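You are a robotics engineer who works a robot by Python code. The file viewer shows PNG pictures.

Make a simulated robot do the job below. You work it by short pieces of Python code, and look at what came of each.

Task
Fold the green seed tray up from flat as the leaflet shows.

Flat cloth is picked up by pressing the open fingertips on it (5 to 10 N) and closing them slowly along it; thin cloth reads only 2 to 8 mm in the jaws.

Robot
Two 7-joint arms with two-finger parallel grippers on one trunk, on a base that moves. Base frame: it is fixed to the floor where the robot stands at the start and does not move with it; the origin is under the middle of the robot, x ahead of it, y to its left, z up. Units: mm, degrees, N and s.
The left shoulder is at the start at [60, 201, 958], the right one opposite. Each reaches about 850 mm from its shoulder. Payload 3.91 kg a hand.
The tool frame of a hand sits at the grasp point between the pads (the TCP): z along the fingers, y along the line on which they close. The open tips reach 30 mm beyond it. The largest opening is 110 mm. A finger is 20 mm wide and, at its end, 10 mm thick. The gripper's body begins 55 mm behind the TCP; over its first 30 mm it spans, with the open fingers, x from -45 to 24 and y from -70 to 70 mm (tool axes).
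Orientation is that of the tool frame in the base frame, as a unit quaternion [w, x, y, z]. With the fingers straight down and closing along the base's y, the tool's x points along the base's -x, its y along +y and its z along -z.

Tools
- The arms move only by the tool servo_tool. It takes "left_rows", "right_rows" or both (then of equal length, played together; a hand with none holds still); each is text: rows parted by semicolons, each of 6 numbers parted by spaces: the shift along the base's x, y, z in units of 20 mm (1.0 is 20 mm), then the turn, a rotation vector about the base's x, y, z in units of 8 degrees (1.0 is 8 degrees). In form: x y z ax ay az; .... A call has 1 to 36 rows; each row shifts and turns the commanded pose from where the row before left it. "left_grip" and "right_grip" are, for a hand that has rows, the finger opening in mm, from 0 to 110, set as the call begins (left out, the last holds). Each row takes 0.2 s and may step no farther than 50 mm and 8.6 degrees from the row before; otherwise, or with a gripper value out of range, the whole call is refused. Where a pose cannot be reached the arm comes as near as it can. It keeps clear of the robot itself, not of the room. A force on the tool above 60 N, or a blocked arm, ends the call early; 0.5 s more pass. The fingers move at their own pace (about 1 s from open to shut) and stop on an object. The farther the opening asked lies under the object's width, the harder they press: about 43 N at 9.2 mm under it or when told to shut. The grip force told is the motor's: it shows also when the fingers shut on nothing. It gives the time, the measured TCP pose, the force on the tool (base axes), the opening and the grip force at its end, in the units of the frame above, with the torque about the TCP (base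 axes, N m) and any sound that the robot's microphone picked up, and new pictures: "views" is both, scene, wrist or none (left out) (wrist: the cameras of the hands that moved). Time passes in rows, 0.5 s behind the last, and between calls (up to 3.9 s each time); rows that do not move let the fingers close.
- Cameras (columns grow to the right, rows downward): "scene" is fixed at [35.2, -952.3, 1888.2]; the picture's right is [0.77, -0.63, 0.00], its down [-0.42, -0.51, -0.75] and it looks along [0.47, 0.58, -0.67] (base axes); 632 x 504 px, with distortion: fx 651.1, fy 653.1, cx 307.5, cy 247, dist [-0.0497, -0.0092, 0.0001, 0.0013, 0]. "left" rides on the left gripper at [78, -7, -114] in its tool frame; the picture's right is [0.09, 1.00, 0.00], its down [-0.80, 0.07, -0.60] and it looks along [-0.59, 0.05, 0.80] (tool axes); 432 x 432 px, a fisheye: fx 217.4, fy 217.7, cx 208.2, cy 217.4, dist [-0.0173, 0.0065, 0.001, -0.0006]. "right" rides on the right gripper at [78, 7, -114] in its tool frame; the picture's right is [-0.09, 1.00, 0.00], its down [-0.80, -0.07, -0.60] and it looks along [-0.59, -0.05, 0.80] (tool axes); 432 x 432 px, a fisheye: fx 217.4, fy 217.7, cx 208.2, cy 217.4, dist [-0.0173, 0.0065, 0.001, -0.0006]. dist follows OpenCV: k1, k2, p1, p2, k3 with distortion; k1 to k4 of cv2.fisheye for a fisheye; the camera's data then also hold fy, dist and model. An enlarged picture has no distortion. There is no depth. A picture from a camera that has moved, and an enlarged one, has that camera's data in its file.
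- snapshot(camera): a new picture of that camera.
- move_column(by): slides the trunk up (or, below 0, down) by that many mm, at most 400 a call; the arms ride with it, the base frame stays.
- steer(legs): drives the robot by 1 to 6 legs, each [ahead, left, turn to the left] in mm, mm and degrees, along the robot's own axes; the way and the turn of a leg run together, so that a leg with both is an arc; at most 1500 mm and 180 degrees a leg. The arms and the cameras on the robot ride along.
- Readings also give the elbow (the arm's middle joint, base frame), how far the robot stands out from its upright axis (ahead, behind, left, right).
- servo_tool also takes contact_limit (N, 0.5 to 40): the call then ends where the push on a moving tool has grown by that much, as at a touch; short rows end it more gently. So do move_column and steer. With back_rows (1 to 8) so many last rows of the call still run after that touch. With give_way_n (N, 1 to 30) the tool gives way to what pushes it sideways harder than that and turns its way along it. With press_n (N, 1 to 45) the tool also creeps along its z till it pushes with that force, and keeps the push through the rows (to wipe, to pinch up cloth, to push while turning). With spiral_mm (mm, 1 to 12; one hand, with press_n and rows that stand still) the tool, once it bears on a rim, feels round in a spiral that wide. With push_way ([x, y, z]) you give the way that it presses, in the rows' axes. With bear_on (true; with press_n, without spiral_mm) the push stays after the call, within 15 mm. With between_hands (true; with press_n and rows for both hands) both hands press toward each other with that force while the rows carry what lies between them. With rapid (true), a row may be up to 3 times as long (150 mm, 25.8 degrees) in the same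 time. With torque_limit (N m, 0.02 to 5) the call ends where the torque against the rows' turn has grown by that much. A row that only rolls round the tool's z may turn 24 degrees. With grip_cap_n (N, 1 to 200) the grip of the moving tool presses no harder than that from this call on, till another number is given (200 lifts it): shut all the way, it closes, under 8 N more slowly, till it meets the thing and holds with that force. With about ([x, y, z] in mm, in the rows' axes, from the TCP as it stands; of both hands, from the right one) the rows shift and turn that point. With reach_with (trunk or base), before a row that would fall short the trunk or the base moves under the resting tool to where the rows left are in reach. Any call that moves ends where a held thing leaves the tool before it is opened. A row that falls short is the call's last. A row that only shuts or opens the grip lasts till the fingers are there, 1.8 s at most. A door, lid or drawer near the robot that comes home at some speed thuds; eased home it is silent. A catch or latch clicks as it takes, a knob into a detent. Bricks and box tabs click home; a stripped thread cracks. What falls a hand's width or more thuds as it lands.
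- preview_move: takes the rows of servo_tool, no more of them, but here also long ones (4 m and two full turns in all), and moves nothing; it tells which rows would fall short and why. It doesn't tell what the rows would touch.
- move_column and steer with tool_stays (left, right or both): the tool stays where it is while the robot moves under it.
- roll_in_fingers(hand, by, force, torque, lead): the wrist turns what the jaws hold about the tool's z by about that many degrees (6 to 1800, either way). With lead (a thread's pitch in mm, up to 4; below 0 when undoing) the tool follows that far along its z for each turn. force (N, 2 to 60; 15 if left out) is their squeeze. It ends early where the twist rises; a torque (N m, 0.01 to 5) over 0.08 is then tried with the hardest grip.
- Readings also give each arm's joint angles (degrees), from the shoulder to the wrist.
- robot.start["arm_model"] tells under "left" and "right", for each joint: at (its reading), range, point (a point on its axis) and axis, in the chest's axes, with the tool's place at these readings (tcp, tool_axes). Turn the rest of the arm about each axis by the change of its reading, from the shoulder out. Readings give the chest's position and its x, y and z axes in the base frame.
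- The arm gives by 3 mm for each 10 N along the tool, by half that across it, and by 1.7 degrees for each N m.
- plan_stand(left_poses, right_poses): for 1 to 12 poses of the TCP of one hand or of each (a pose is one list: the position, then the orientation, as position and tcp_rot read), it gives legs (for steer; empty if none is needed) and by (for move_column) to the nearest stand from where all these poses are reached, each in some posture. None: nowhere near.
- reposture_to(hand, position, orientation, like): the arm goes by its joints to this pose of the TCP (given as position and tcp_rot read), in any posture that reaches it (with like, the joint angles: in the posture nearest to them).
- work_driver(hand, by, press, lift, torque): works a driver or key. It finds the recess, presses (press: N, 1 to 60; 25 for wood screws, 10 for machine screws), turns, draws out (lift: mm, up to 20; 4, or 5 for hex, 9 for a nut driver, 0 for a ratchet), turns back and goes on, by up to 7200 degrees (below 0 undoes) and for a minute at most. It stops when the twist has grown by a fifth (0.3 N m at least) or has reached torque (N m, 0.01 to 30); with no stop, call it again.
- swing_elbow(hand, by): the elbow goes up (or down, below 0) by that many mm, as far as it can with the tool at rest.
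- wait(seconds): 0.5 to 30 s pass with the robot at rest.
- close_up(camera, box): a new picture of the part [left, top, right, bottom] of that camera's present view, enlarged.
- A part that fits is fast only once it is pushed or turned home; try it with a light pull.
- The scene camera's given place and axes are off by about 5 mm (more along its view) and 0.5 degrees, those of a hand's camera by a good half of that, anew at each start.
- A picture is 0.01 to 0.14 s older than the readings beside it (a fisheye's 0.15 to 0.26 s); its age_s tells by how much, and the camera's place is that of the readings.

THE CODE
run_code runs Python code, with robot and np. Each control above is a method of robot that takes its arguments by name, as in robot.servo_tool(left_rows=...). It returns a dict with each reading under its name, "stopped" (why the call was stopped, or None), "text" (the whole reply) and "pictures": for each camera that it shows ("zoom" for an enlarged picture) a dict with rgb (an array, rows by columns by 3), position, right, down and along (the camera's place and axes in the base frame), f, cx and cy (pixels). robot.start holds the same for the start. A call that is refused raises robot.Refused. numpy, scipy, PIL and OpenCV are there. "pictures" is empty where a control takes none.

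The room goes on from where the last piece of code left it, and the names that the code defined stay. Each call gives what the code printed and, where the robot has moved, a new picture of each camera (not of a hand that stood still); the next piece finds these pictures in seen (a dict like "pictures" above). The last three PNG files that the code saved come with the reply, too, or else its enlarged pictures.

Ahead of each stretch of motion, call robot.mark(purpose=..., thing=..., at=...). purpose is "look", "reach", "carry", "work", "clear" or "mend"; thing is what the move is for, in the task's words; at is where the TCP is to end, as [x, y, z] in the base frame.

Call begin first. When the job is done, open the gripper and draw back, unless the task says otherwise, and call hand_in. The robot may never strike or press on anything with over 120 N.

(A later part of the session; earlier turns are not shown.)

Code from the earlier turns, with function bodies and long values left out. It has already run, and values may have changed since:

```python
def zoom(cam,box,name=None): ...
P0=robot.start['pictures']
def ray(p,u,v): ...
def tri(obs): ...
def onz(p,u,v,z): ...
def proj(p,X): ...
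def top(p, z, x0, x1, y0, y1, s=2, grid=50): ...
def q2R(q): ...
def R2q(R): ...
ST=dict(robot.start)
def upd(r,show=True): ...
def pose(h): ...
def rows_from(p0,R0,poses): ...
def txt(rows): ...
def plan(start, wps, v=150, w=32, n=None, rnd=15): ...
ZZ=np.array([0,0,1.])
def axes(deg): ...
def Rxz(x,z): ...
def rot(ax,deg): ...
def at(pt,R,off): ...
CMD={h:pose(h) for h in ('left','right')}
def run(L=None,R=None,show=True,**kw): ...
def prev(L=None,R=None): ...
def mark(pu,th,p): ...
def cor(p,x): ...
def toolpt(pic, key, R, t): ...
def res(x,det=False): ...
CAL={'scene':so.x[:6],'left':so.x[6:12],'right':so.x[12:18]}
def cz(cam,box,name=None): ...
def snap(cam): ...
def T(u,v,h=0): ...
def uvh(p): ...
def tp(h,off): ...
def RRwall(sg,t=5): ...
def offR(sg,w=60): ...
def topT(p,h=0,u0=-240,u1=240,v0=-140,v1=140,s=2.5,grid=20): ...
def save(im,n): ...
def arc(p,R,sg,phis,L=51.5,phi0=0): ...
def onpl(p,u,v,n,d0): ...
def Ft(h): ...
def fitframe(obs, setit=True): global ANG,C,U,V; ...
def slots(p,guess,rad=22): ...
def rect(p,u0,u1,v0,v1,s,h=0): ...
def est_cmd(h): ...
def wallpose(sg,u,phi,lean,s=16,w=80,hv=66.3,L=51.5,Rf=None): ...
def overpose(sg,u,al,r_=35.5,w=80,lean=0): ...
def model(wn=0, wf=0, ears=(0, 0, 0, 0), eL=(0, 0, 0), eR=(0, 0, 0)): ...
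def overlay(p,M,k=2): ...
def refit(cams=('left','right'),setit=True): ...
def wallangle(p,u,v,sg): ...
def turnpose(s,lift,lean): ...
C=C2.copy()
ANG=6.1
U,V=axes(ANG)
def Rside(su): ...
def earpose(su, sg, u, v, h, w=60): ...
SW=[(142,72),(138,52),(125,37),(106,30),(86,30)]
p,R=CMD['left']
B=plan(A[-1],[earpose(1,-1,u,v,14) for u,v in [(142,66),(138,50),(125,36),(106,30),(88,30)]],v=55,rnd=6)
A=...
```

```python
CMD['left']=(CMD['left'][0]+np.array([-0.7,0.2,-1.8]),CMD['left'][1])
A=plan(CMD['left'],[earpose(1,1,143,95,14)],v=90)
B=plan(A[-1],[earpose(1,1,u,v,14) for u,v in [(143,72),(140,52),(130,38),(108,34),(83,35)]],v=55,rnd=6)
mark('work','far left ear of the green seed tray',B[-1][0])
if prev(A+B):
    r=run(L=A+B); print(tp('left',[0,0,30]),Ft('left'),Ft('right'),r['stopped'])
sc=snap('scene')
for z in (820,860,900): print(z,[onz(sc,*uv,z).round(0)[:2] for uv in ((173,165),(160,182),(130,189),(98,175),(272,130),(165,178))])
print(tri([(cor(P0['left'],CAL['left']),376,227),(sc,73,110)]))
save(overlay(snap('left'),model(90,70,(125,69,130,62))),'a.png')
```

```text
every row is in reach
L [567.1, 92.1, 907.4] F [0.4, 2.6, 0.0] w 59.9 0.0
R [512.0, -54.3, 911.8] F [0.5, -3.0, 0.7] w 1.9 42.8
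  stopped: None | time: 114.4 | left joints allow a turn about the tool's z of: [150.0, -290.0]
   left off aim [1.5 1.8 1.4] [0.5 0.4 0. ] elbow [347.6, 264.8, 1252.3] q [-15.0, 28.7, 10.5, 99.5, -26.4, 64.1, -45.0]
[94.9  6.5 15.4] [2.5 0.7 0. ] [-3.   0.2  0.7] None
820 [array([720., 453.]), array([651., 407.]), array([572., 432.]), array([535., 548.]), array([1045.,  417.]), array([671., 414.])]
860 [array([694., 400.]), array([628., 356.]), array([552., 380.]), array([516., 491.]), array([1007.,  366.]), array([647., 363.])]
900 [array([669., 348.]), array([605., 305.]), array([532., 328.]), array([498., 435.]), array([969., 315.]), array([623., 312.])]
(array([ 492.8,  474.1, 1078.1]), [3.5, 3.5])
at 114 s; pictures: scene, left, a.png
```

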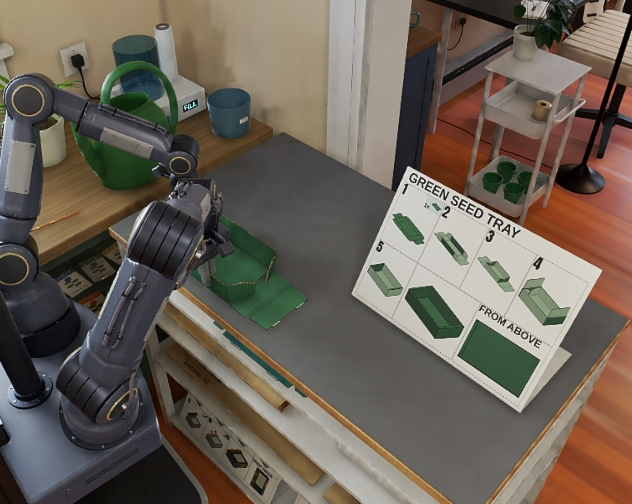

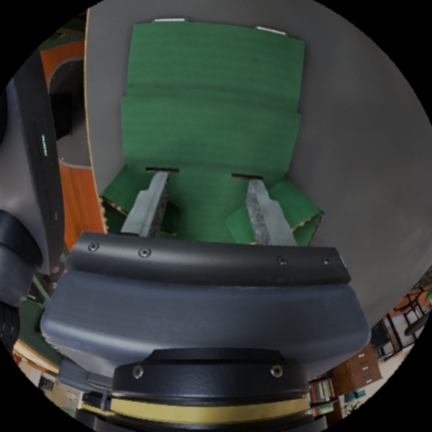

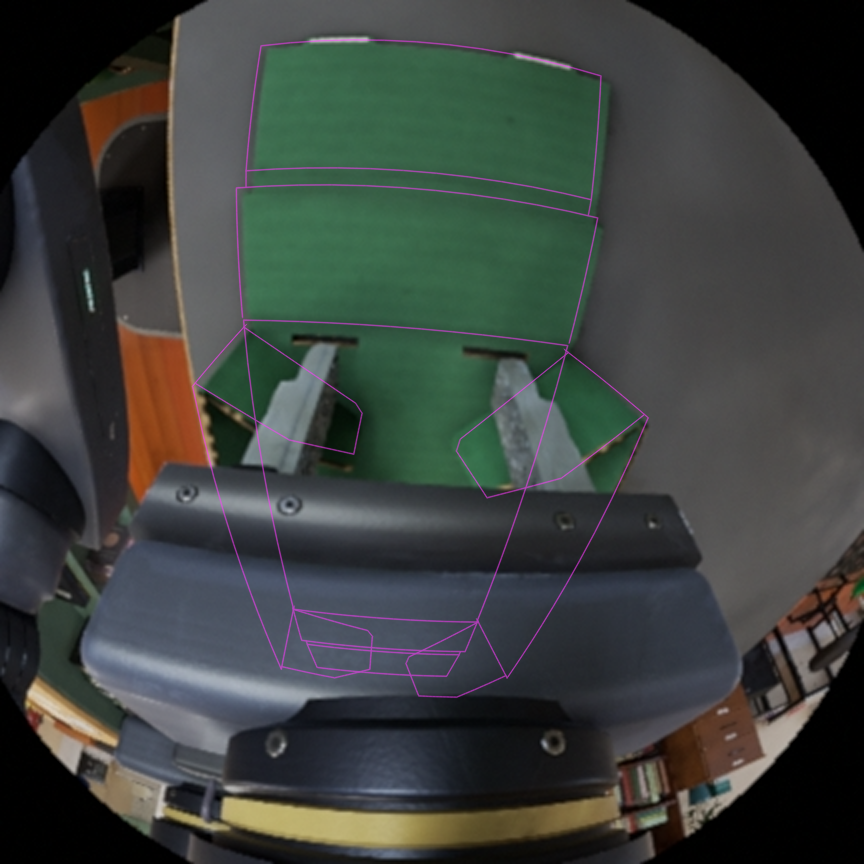

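```python
refit()
def Rgrip(su,sg,lean): return Rxz(su*U,-ZZ*np.cos(np.radians(lean))-sg*V*np.sin(np.radians(lean)))
p,R=pose('right'); ug=uvh(p)[0]; offG=R.inv().apply(T(ug,-66.5,-1.5)-p); dRG=Rgrip(-1,-1,0).inv()*R; print(ug,offG,dRG.as_rotvec(degrees=True))
CMD['right']=(p,R)
def holdpose(su,sg,lean,pitch,dh=0):
    # su: side of the holding hand; pitch lifts the other end
    P,R=at(T(ug,sg*66.5,-1.5+dh),Rgrip(su,sg,lean)*dRG,offG); Q=rot(V,-su*pitch); o=T(su*107,0,-3)
    return (o+Q.apply(P-o),Q*R)
def Rramp(su,lean): return rot(V,-su*lean)*Rside(su)
KL=[-10,0,30]
w1=(T(150,8,60),Rside(1))
C=C-55*U+25*V
H1=holdpose(-1,-1,18,6,1)
print(uvh(T(-107,0,-3)+rot(V,6).apply(T(218,0,-3)-T(-107,0,-3))))
Rp=[CMD['right']]*4+plan(CMD['right'],[H1],n=8)
Lp=plan(CMD['left'],[w1,at(T(215,0,58),Rramp(1,18),KL),at(T(232,0,48),Rramp(1,30),KL)],n=12,v=80,rnd=8)
mark('reach','left end wall of the green seed tray',Lp[-1][0])
if prev(Lp,Rp):
    r=run(Lp,Rp,left_grip=14); print(tp('left',KL),Ft('left'),Ft('right'))
def pitched(M,su,pitch):
    a_=np.radians(-su*pitch); out=[]
    for L_ in M:
        d=L_-[su*107,0,-3]; out.append(np.stack([su*107+d[:,0]*np.cos(a_)-d[:,2]*np.sin(a_),d[:,1],-3+d[:,0]*np.sin(a_)+d[:,2]*np.cos(a_)],1))
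    return out
M=pitched(model(72,69,(72,69,68,62)),-1,6)
save(np.hstack([overlay(snap('left'),M,1.6),overlay(snap('right'),M,1.6)]),'a.png'); save(overlay(cz('scene',[150,190,350,350]),M,1.6),'c.png')
```

```text
[(array([-102. ,   35.4]), (-102, 35))]
-44.8 [3.77776350e-02 2.53407935e+00 5.12895355e+01] [ 0.24719355 -0.06750484 -0.00218721]
[216.2   0.   31. ]
every row is in reach
L [573.8, 200.2, 931.3] F [0.0, 0.5, 0.4] w 13.9 0.1
R [526.2, -112.9, 917.5] F [-1.0, 0.1, -0.3] w 1.9 43.6
  stopped: None | time: 117.2 | left joints allow a turn about the tool's z of: [140.0, -280.0] | right joints allow a turn about the tool's z of: [230.0, -150.0]
   left off aim [0.2 0.7 0.3] [ 0.5  0.1 -0.3] elbow [286.0, 339.6, 1254.6] q [16.9, 17.4, 13.1, 100.9, 6.5, 60.1, -92.2]
   right off aim [-1.5  0.8  0.3] [-0.4 -0.1  0.2] elbow [255.8, -308.1, 1272.0] q [-4.2, 11.1, 19.6, 121.5, -33.8, 41.0, -51.2]
[2.328e+02 1.000e-01 4.810e+01] [0.5 0.1 0.4] [ 0.2 -1.  -0.3]
at 117 s; pictures: scene, right, left, a.png, c.png
```

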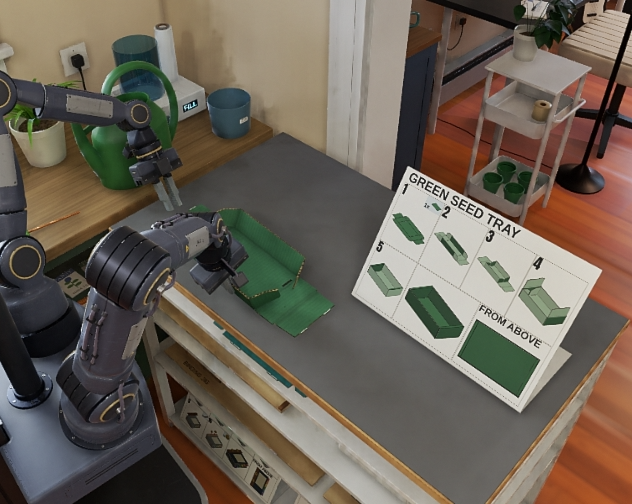

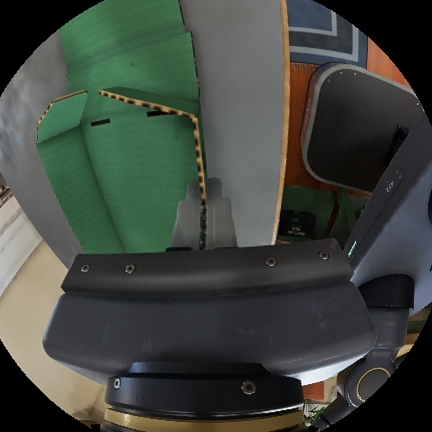

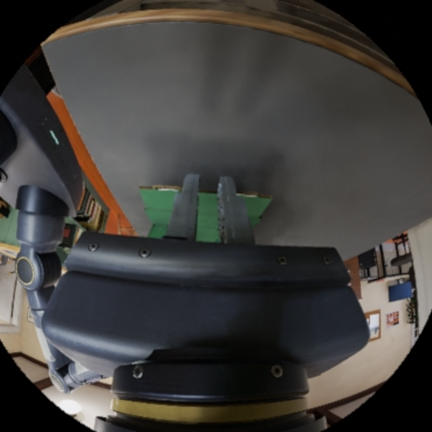

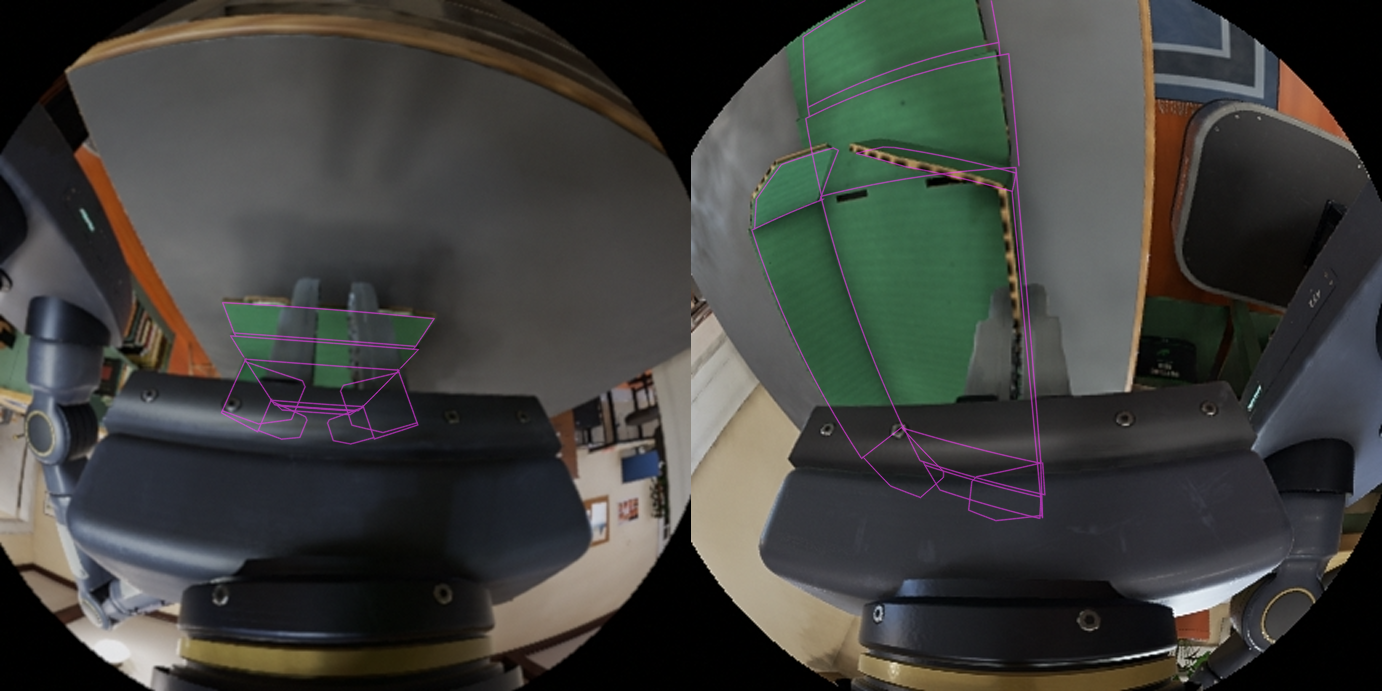

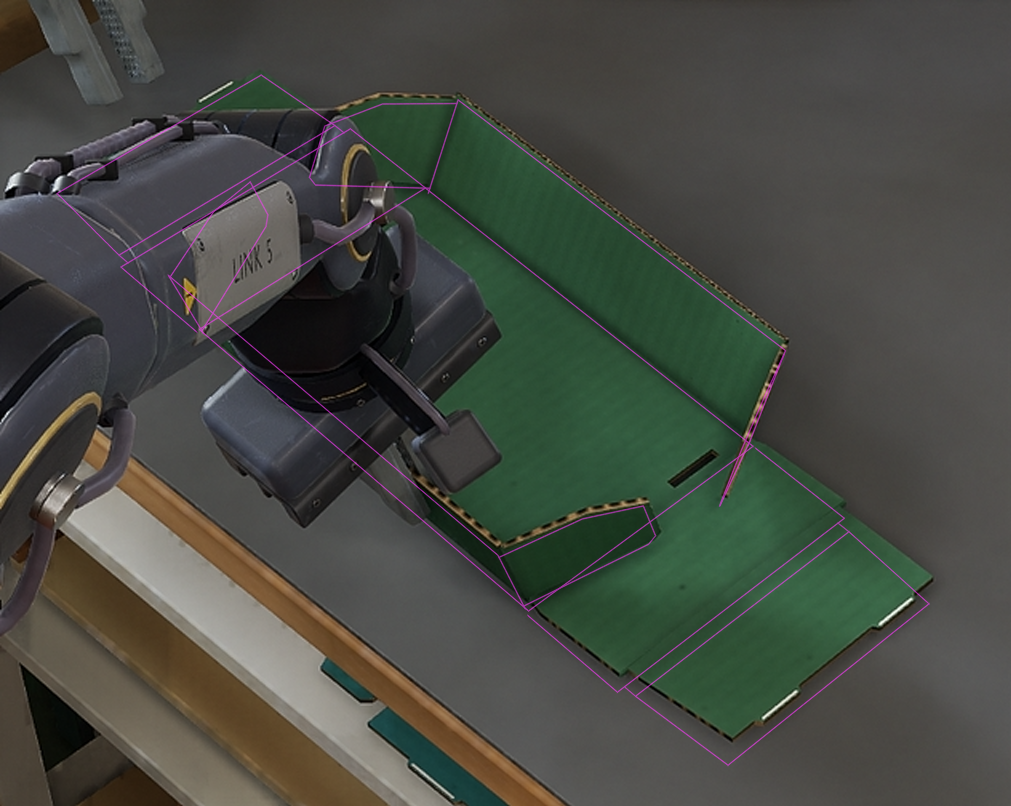

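```python
def endpose(su,th,lean,s=18,rad=109.5):
    f=np.radians(th); return at(T(su*(108+rad*np.cos(f)+1.5*np.sin(f)),0,-1.5+rad*np.sin(f)-1.5*np.cos(f)),Rramp(su,lean),[-10,0,30-s])
Lp=plan(CMD['left'],[at(T(226,0,26),Rramp(1,30),KL),at(T(207,0,12),Rramp(1,30),KL)],v=60,rnd=4)
H0=holdpose(-1,-1,18,0,0.5)
Rp=[CMD['right']]*len(Lp)+plan(CMD['right'],[H0],n=4)
Lp+=plan(Lp[-1],[endpose(1,19,30,21)],n=4)+[endpose(1,t,np.interp(t,[35,85],[30,0]),20) for t in (24,30,36,42,46)]
mark('work','left end wall of the green seed tray',endpose(1,96,0)[0])
if prev(Lp+[endpose(1,t,np.interp(t,[35,85],[30,0]),20) for t in (60,80,100)],Rp):
    r=run(Lp,Rp); print(tp('left',KL),Ft('left'),Ft('right'))
M=model(72,69,(72,69,68,62),eL=(42,4,4))
save(np.hstack([overlay(snap('left'),M,1.6),overlay(snap('right'),M,1.6)]),'a.png'); save(overlay(cz('scene',[160,160,280,260]),M,1.6),'c.png')
```

```text
every row is in reach
L [579.8, 144.7, 944.1] F [-0.2, 1.7, -0.2] w 13.9 0.1
R [526.0, -108.1, 911.2] F [0.1, -1.4, -0.2] w 1.9 43.1
  stopped: None | time: 120.7 | left joints allow a turn about the tool's z of: [150.0, -300.0] | right joints allow a turn about the tool's z of: [220.0, -140.0]
   left off aim [-0.1  2.2  0.7] [ 0.5  0.3 -0.1] elbow [301.5, 320.9, 1254.1] q [4.6, 18.9, 13.3, 99.7, -2.1, 59.3, -75.4]
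   right off aim [-1.  -0.1  0.7] [-0.2  0.1 -0.1] elbow [273.2, -303.5, 1274.3] q [-9.6, 13.9, 18.7, 121.1, -42.0, 45.1, -41.7]
[179.6  -0.   58.3] [ 1.7 -0.  -0.2] [-1.4 -0.1 -0.2]
at 121 s; pictures: scene, right, left, a.png, c.png
```

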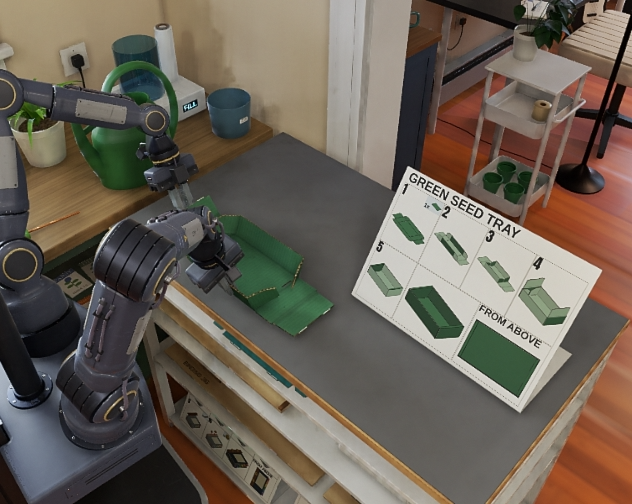

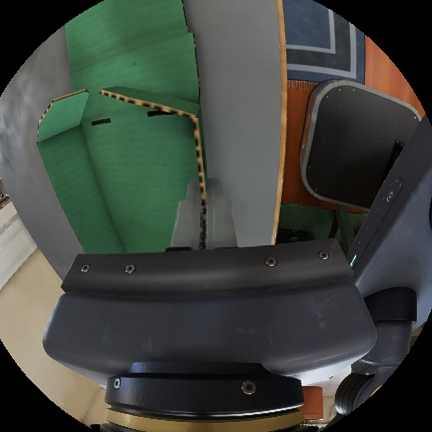

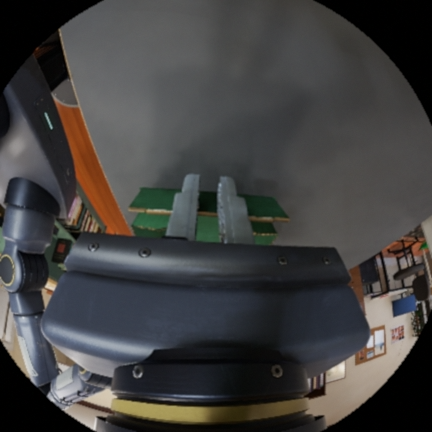

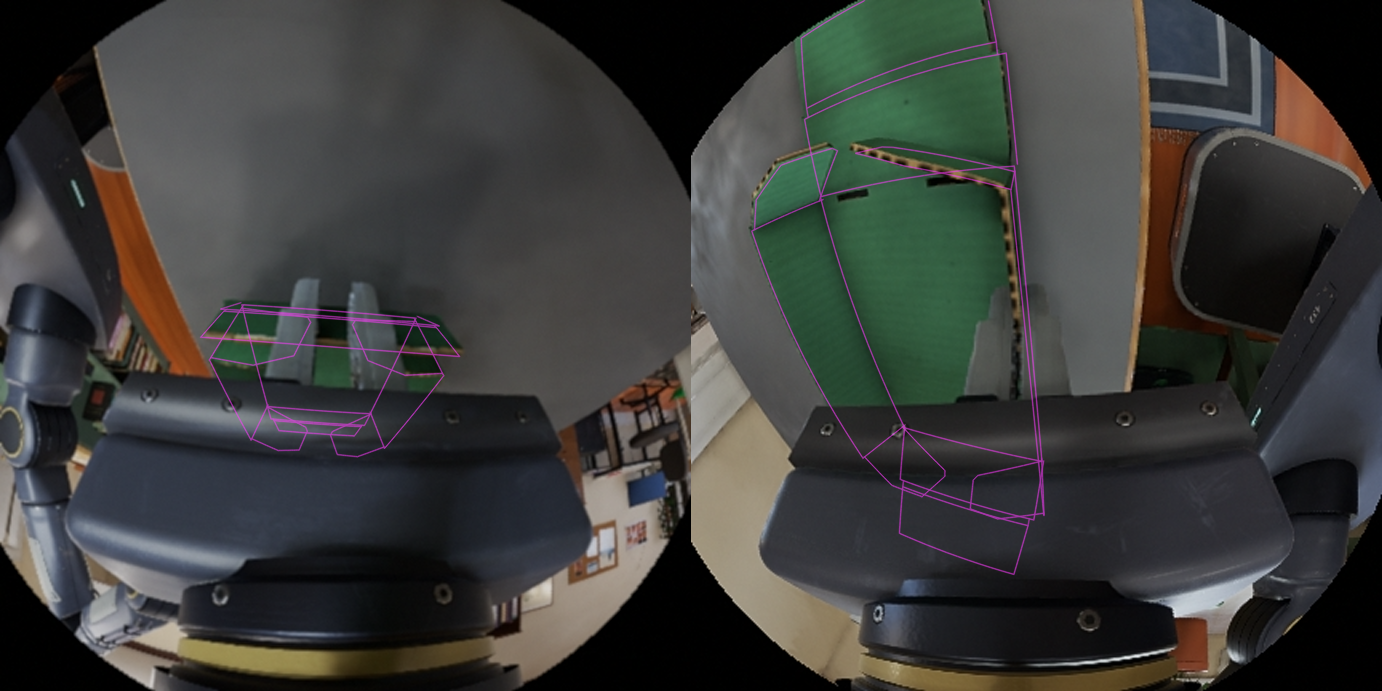

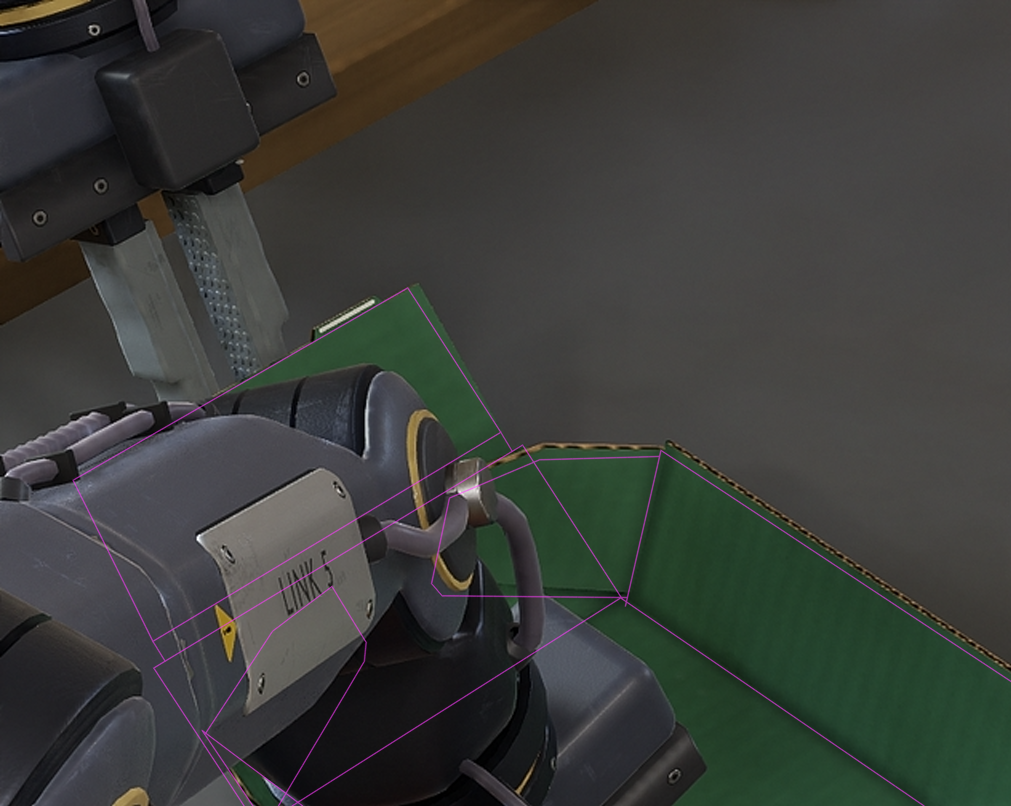

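```python
Lp=[endpose(1,t,np.interp(t,[35,85],[30,0]),np.interp(t,[46,90],[20,38])) for t in (50,57,64,71,78,85,91,96,99)]
r=run(Lp); print(tp('left',KL),Ft('left'),Ft('right'))
M=model(72,69,(90,69,90,62),eL=(92,7,7))
save(np.hstack([overlay(snap('left'),M,1.6),overlay(snap('right'),M,1.6)]),'a.png'); save(overlay(cz('scene',[160,160,280,260]),M,1.6),'c.png')
```

```text
L [591.6, 49.0, 960.1] F [-1.0, 3.2, 1.6] w 13.9 0.0
R [525.6, -107.9, 911.2] F [-0.2, -3.1, -1.0] w 1.9 43.0
  stopped: None | time: 123.1 | left joints allow a turn about the tool's z of: [140.0, -280.0]
   left off aim [ 1.1  1.9 -0.8] [0.6 0.7 0.2] elbow [358.2, 240.1, 1248.9] q [-21.0, 32.3, 10.9, 85.6, -23.9, 75.5, -44.1]
[94.4  1.  68. ] [ 3.3 -0.6  1.6] [-3.1 -0.5 -1. ]
at 123 s; pictures: scene, left, a.png, c.png
```

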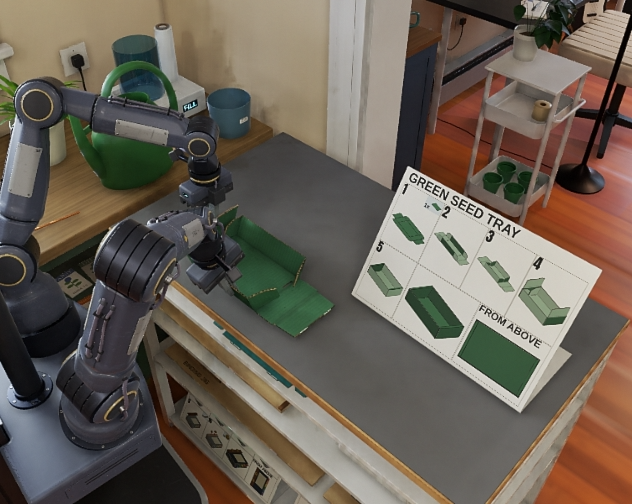

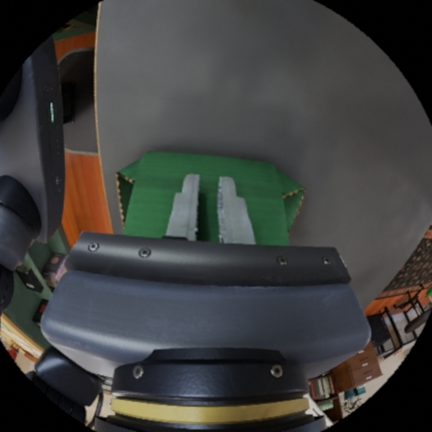

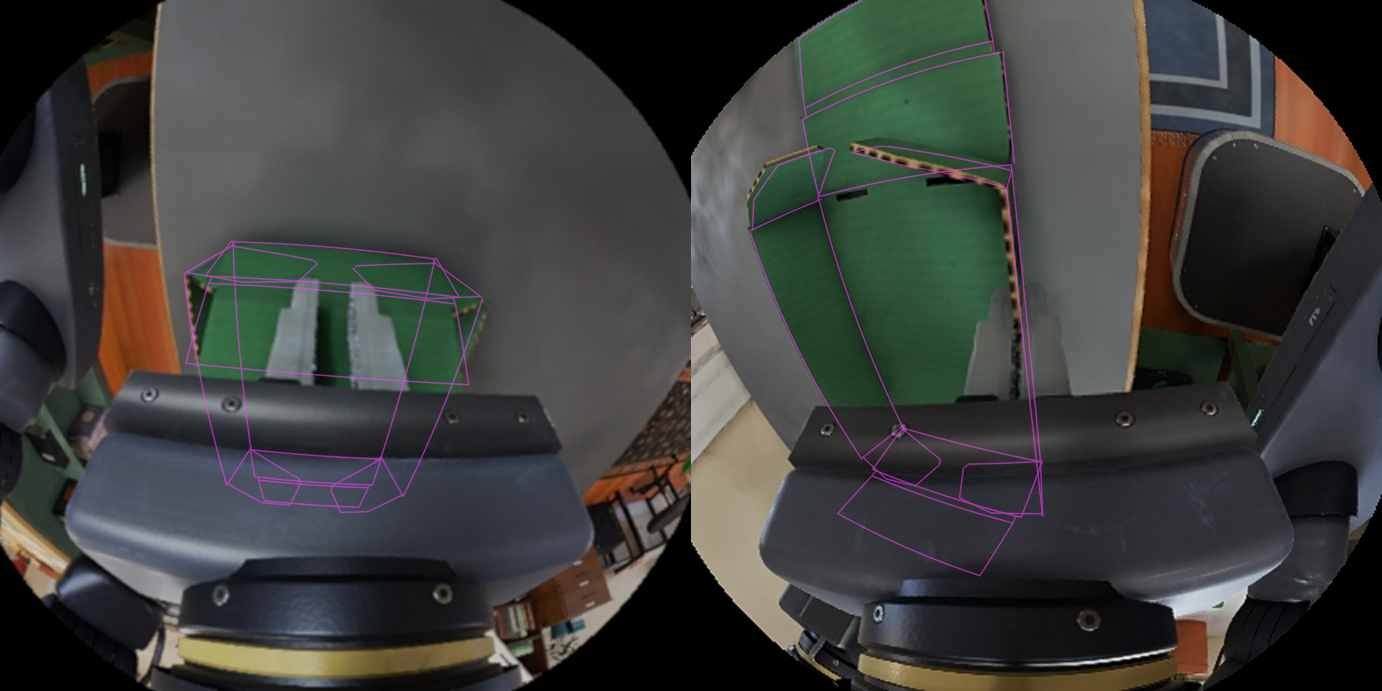

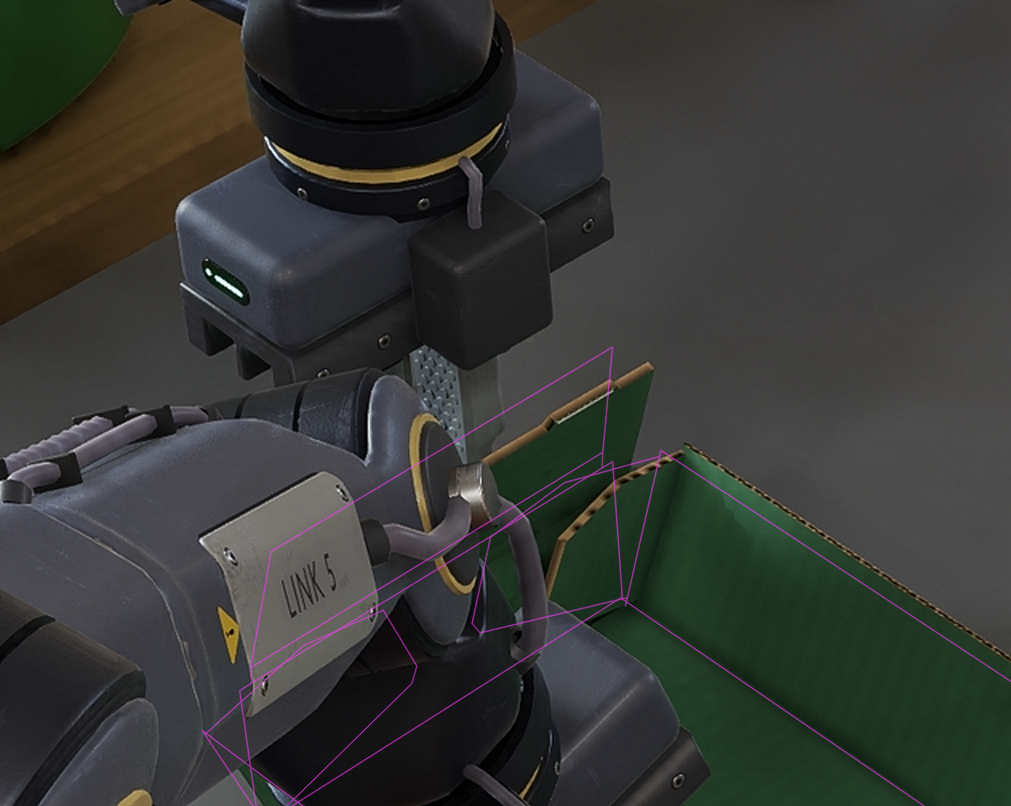

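```python
Rgl=Rgrip(1,1,19)
def gripat(u,sg,R,d): return at(T(u,sg*66.5,-1.5),R,[0,0,30+d])
Lp=plan(CMD['left'],[at(T(116,0,95),Rside(1),KL),at(T(122,8,118),Rside(1),KL),gripat(58,1,Rgl,85),gripat(52,1,Rgl,23)],v=120,rnd=8)
mark('reach','far long wall of the green seed tray',Lp[-1][0])
if prev(Lp):
    r=run(Lp,left_grip=36); print(tp('left',[0,0,30]),Ft('left'),Ft('right'))
M=model(72,69,(72,69,68,62),eL=(55,0,0))
refit(setit=False)
save(np.hstack([overlay(snap('left'),M,1.6),overlay(snap('right'),M,1.6)]),'a.png'); save(overlay(cz('scene',[150,180,350,345]),M,1.6),'c.png')
```

```text
every row is in reach
L [680.5, 5.2, 911.8] F [0.4, 1.1, -0.4] w 35.9 0.0
R [525.5, -108.4, 911.1] F [-0.3, -0.5, 0.7] w 1.9 43.2
  stopped: None | time: 126.0 | left joints allow a turn about the tool's z of: [130.0, -240.0]
   left off aim [ 1.2 -1.1  1.2] [ 0.5  0.3 -0.2] elbow [474.1, 163.9, 1136.0] q [-18.7, 62.7, 11.0, 43.1, -17.3, 100.3, -53.8]
[51.1 75.  21.5] [ 1.   0.5 -0.4] [-0.5 -0.4  0.7]
[(array([-103.1,   31.6]), (-102, 35))]
at 126 s; pictures: scene, left, a.png, c.png
```

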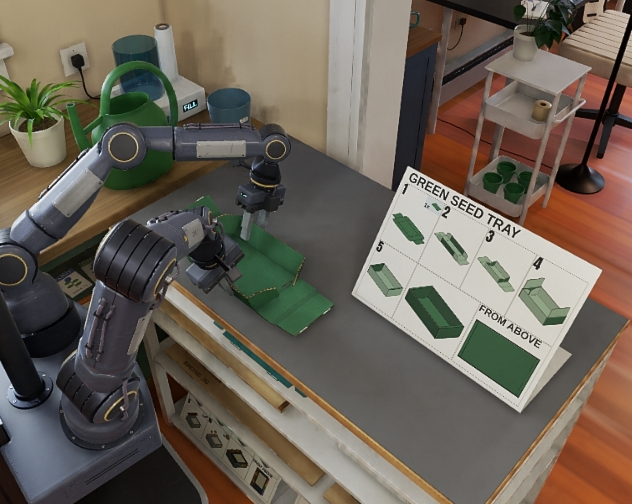

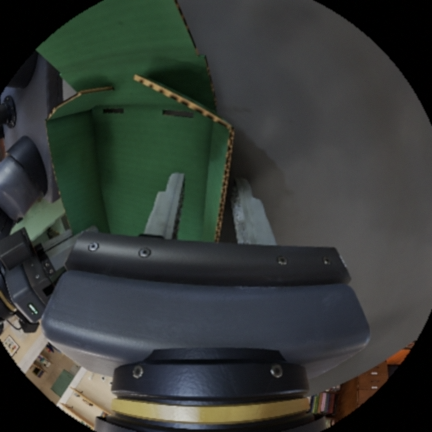

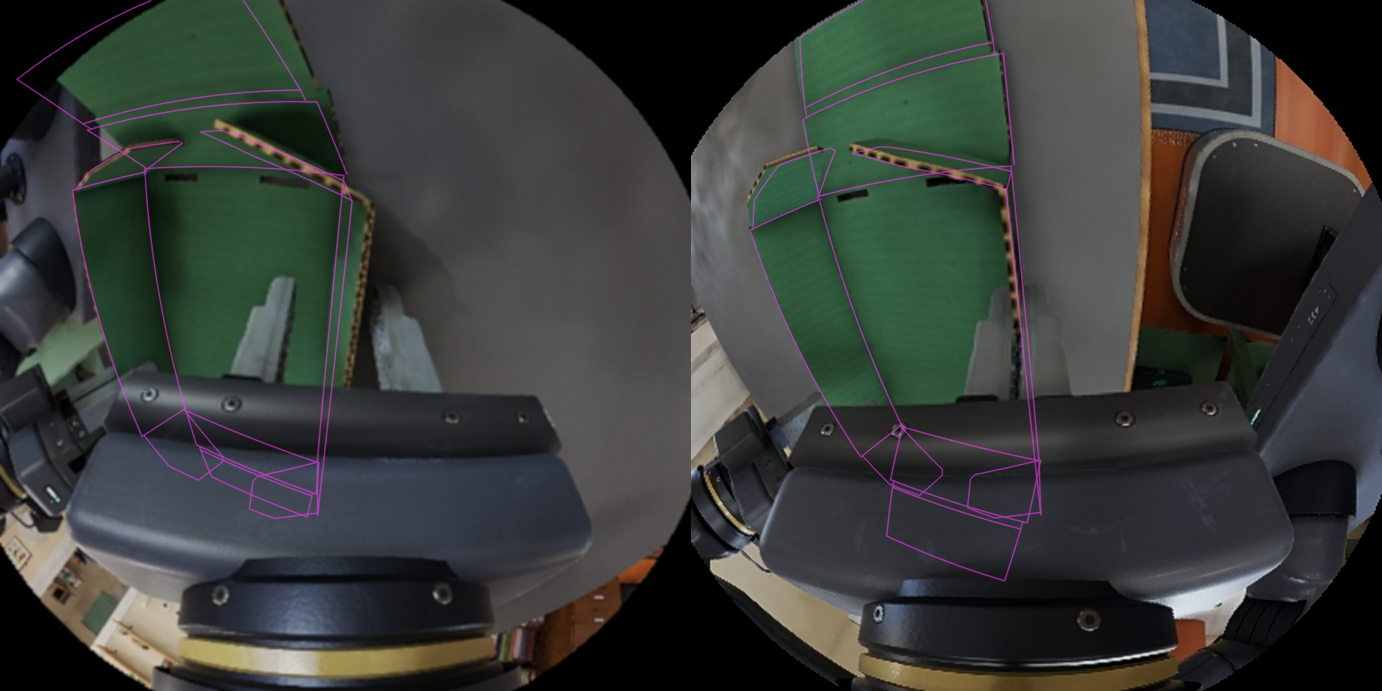

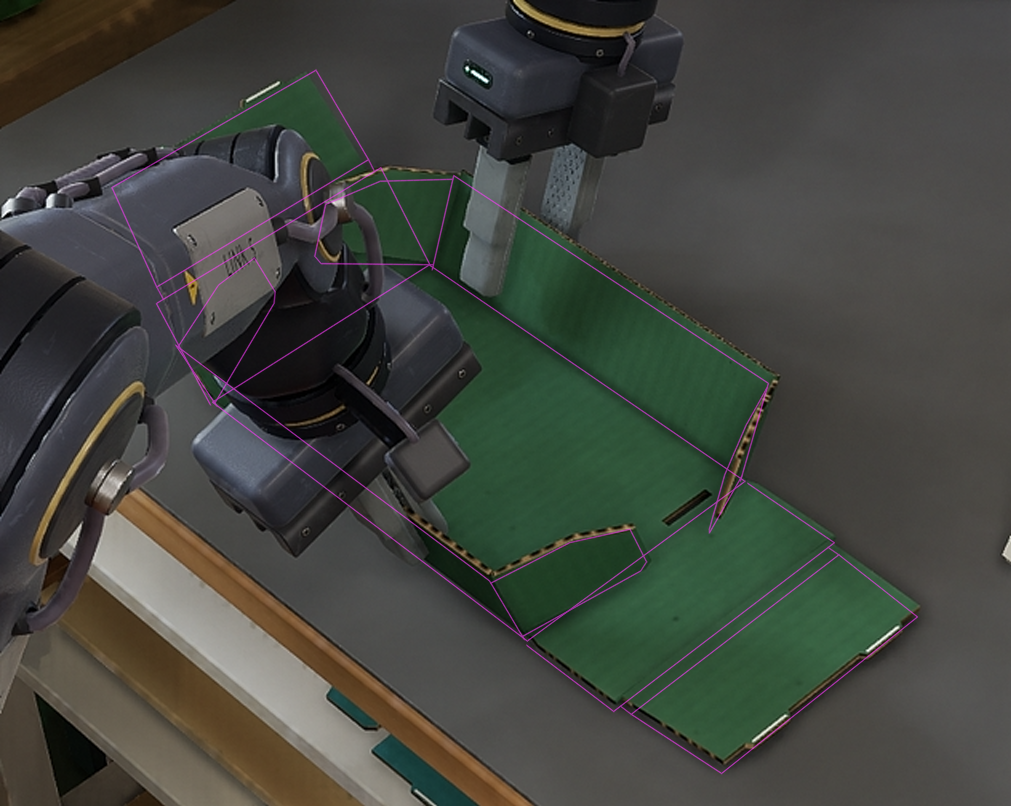

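```python
a1=topT(cz('left',[80,70,240,170]),0,60,130,-85,85,s=4,grid=10); a2=topT(cz('right',[70,80,220,170]),0,-130,-60,-85,85,s=4,grid=10); a3=topT(cz('scene',[220,245,345,345]),0,-230,-60,-85,85,s=4,grid=10)
save(np.hstack([a1,a2,a3]),'a.png')
```

```text
at 126 s; pictures: a.png
```

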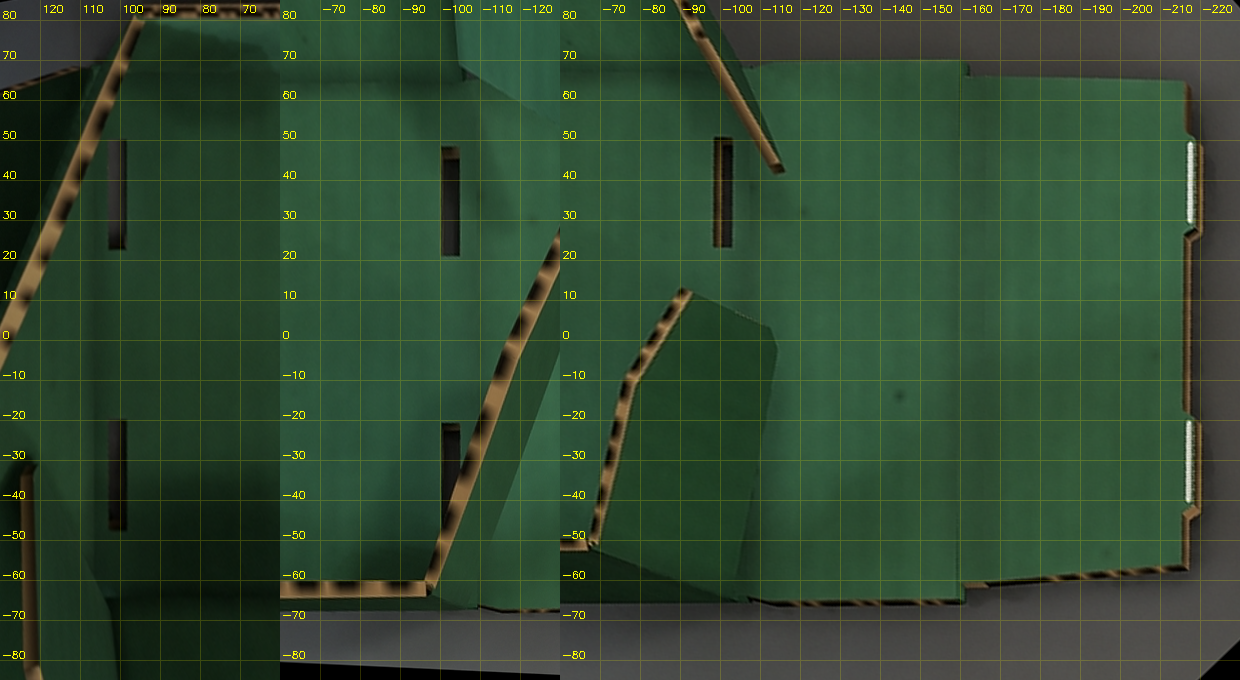

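```python
C=C-1*U+0.6*V; ANG-=0.3; U,V=axes(ANG)
r=run(L=[CMD['left']],left_grip=0); print(Ft('left'))
p,R=pose('left'); ug=uvh(p)[0]; offG=R.inv().apply(T(ug,66.5,-1.5)-p); dRG=Rgrip(1,1,19).inv()*R; print(ug,offG,dRG.as_rotvec(degrees=True))
CMD['left']=(p,R); CMD['right']=pose('right')
def Rend(su,lean): return rot(V,-su*lean)*Rxz(-V,-ZZ)      # jaws along the tray, camera toward the robot
def back(su,w,s): return [0,-su*(w/2+(13.5 if s>20 else 9)),30-s]
p,R=CMD['right']
w1=(p-R.apply([0,0,45]),R)
Rp=[(p,R)]*3+plan((p,R),[w1],n=3)
C=C+25*U-12*V
Rp=[(p,R)]*3+plan((p,R),[w1,at(T(-165,-25,82),rot(ZZ,35)*Rend(-1,12),[0,0,30]),at(T(-230,0,56),Rend(-1,25),back(-1,12,0))],v=120,w=38,rnd=10)
H1=holdpose(1,1,19,7.5,0.5)
Lp=[CMD['left']]*(len(Rp)-6)+plan(CMD['left'],[H1],n=6)
mark('reach','right end wall of the green seed tray',Rp[-1][0])
if ST['left_gripper_width']<4 and prev(Lp,Rp):
    r=run(Lp,Rp,right_grip=12); print(tp('right',back(-1,12,0)),Ft('left'),Ft('right'))
M=pitched(model(72,71,(72,69,68,62),eL=(50,0,0)),1,7.5)
save(np.hstack([overlay(snap('left'),M,1.6),overlay(snap('right'),M,1.6)]),'a.png'); save(overlay(cz('scene',[150,180,350,345]),M,1.6),'c.png')
```

```text
L [679.7, 6.5, 911.7] F [0.1, 0.5, 0.6] w 2.1 42.9
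R [525.4, -108.4, 911.0] F [-1.3, 0.8, 0.9] w 1.9 43.3
  stopped: None | time: 126.7 | left joints allow a turn about the tool's z of: [130.0, -240.0]
   left off aim [0.4 0.2 1.1] [ 0.6  0.5 -0.3] elbow [475.3, 166.4, 1133.8] q [-18.6, 62.7, 11.0, 42.9, -17.3, 100.4, -53.8]
[0.5 0.2 0.6]
53.6 [-0.54070821  1.2013822  53.8722732 ] [ 0.45253622  0.59363528 -0.16384632]
every row is in reach
L [664.8, 37.6, 918.2] F [0.4, 0.2, 3.2] w 2.0 43.2
R [615.7, -286.3, 937.8] F [-0.8, -0.6, 0.1] w 12.1 0.0
  stopped: None | time: 132.2 | left joints allow a turn about the tool's z of: [130.0, -260.0] | right joints allow a turn about the tool's z of: [230.0, -200.0]
   left off aim [ 0.4  0.1 -0.5] [ 0.1 -0.1  0.3] elbow [457.7, 217.1, 1166.4] q [-12.1, 53.9, 13.7, 56.1, -13.8, 92.5, -57.4]
   right off aim [ 0.9  0.5 -1. ] [-0.1  0.1 -0.2] elbow [330.0, -342.4, 1228.2] q [15.0, 25.3, 2.4, 81.4, 3.1, 76.8, -18.9]
[-229.7    1.    54.9] [0.2 0.4 3.2] [-0.5 -0.9  0.1]
at 132 s; pictures: scene, right, left, a.png, c.png
```

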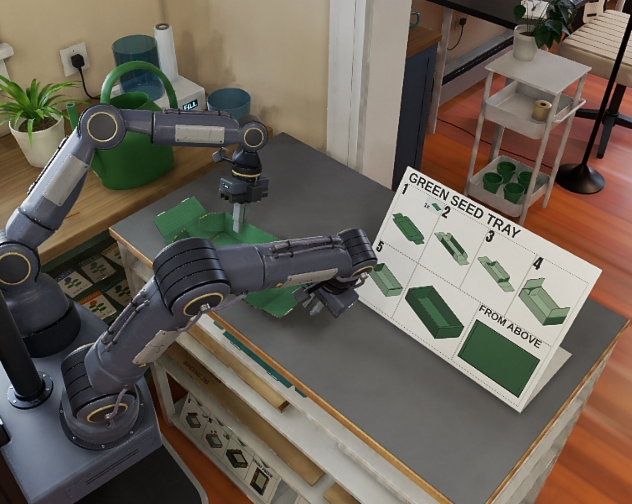

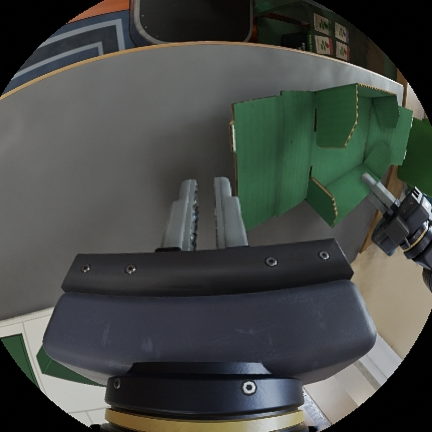

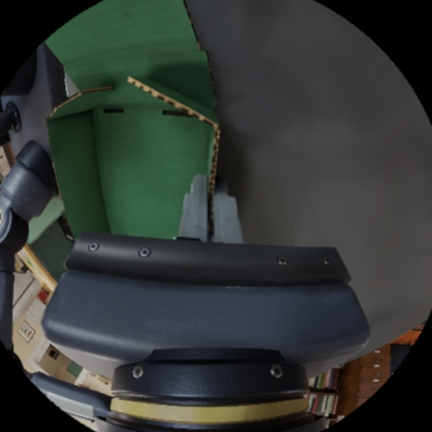

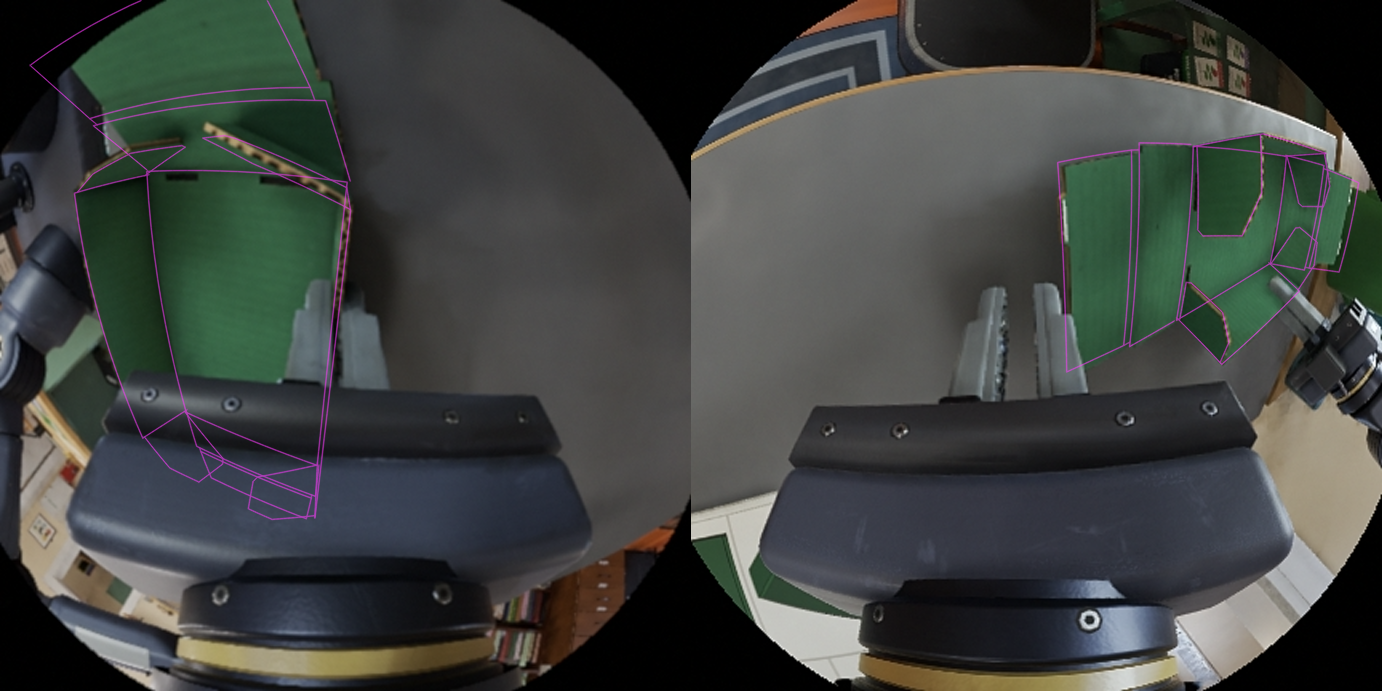

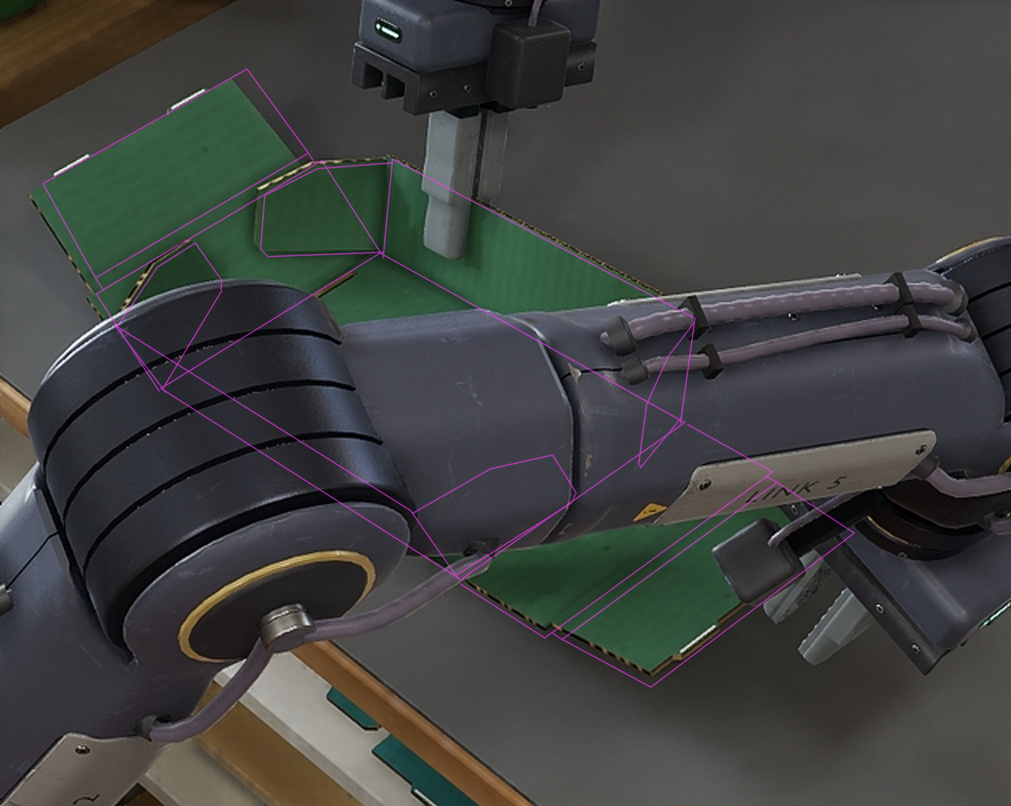

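```python
def endpose2(su,th,lean,s=26,w=12,rad=109.5):
    f=np.radians(th); return at(T(su*(108+rad*np.cos(f)+1.5*np.sin(f)),0,-1.5+rad*np.sin(f)-1.5*np.cos(f)),Rend(su,lean),back(su,w,s))
b0=back(-1,12,0)
Rp=plan(CMD['right'],[at(T(-223,0,30),Rend(-1,25),b0),at(T(-214,0,17),Rend(-1,25),b0)],v=60,rnd=4)
H0=holdpose(1,1,19,0,0.5)
Lp=[CMD['left']]*len(Rp)+plan(CMD['left'],[H0],n=4)
ln=lambda t:np.interp(t,[35,85],[25,0])
Rp+=plan(Rp[-1],[endpose2(-1,24,25)],n=4)+[endpose2(-1,t,ln(t)) for t in (29,35,42,49,56,63,70,76,80)]
mark('work','right end wall of the green seed tray',endpose2(-1,90,0)[0])
if prev(Lp,Rp):
    r=run(Lp,Rp); print(tp('right',b0),Ft('left'),Ft('right'))
M=model(72,71,(72,80,68,80),eL=(47,0,0),eR=(75,5,5))
save(overlay(snap('right'),M,2),'a.png'); save(overlay(cz('scene',[150,180,350,345]),M,1.6),'c.png')
```

```text
every row is in reach
L [664.7, 32.4, 911.1] F [0.7, 3.9, 4.1] w 2.0 43.0
R [603.8, -179.3, 971.6] F [-1.3, -2.1, 4.1] w 11.7 0.1
  stopped: None | time: 136.2 | left joints allow a turn about the tool's z of: [130.0, -250.0] | right joints allow a turn about the tool's z of: [170.0, -200.0]
   left off aim [-0.4  2.3 -1.1] [ 0.3 -0.3 -0.1] elbow [465.3, 191.2, 1157.2] q [-16.3, 57.2, 11.0, 52.3, -17.6, 96.7, -54.4]
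   right off aim [ 0.3 -0.   0.4] [-0.2 -0.1  0.2] elbow [316.5, -286.8, 1260.7] q [-10.9, 22.3, 1.7, 88.4, -18.7, 74.1, 12.4]
[-132.     0.4   80.2] [3.8 1.1 4.1] [-2.  -1.5  4.1]
at 136 s; pictures: scene, right, left, a.png, c.png
```

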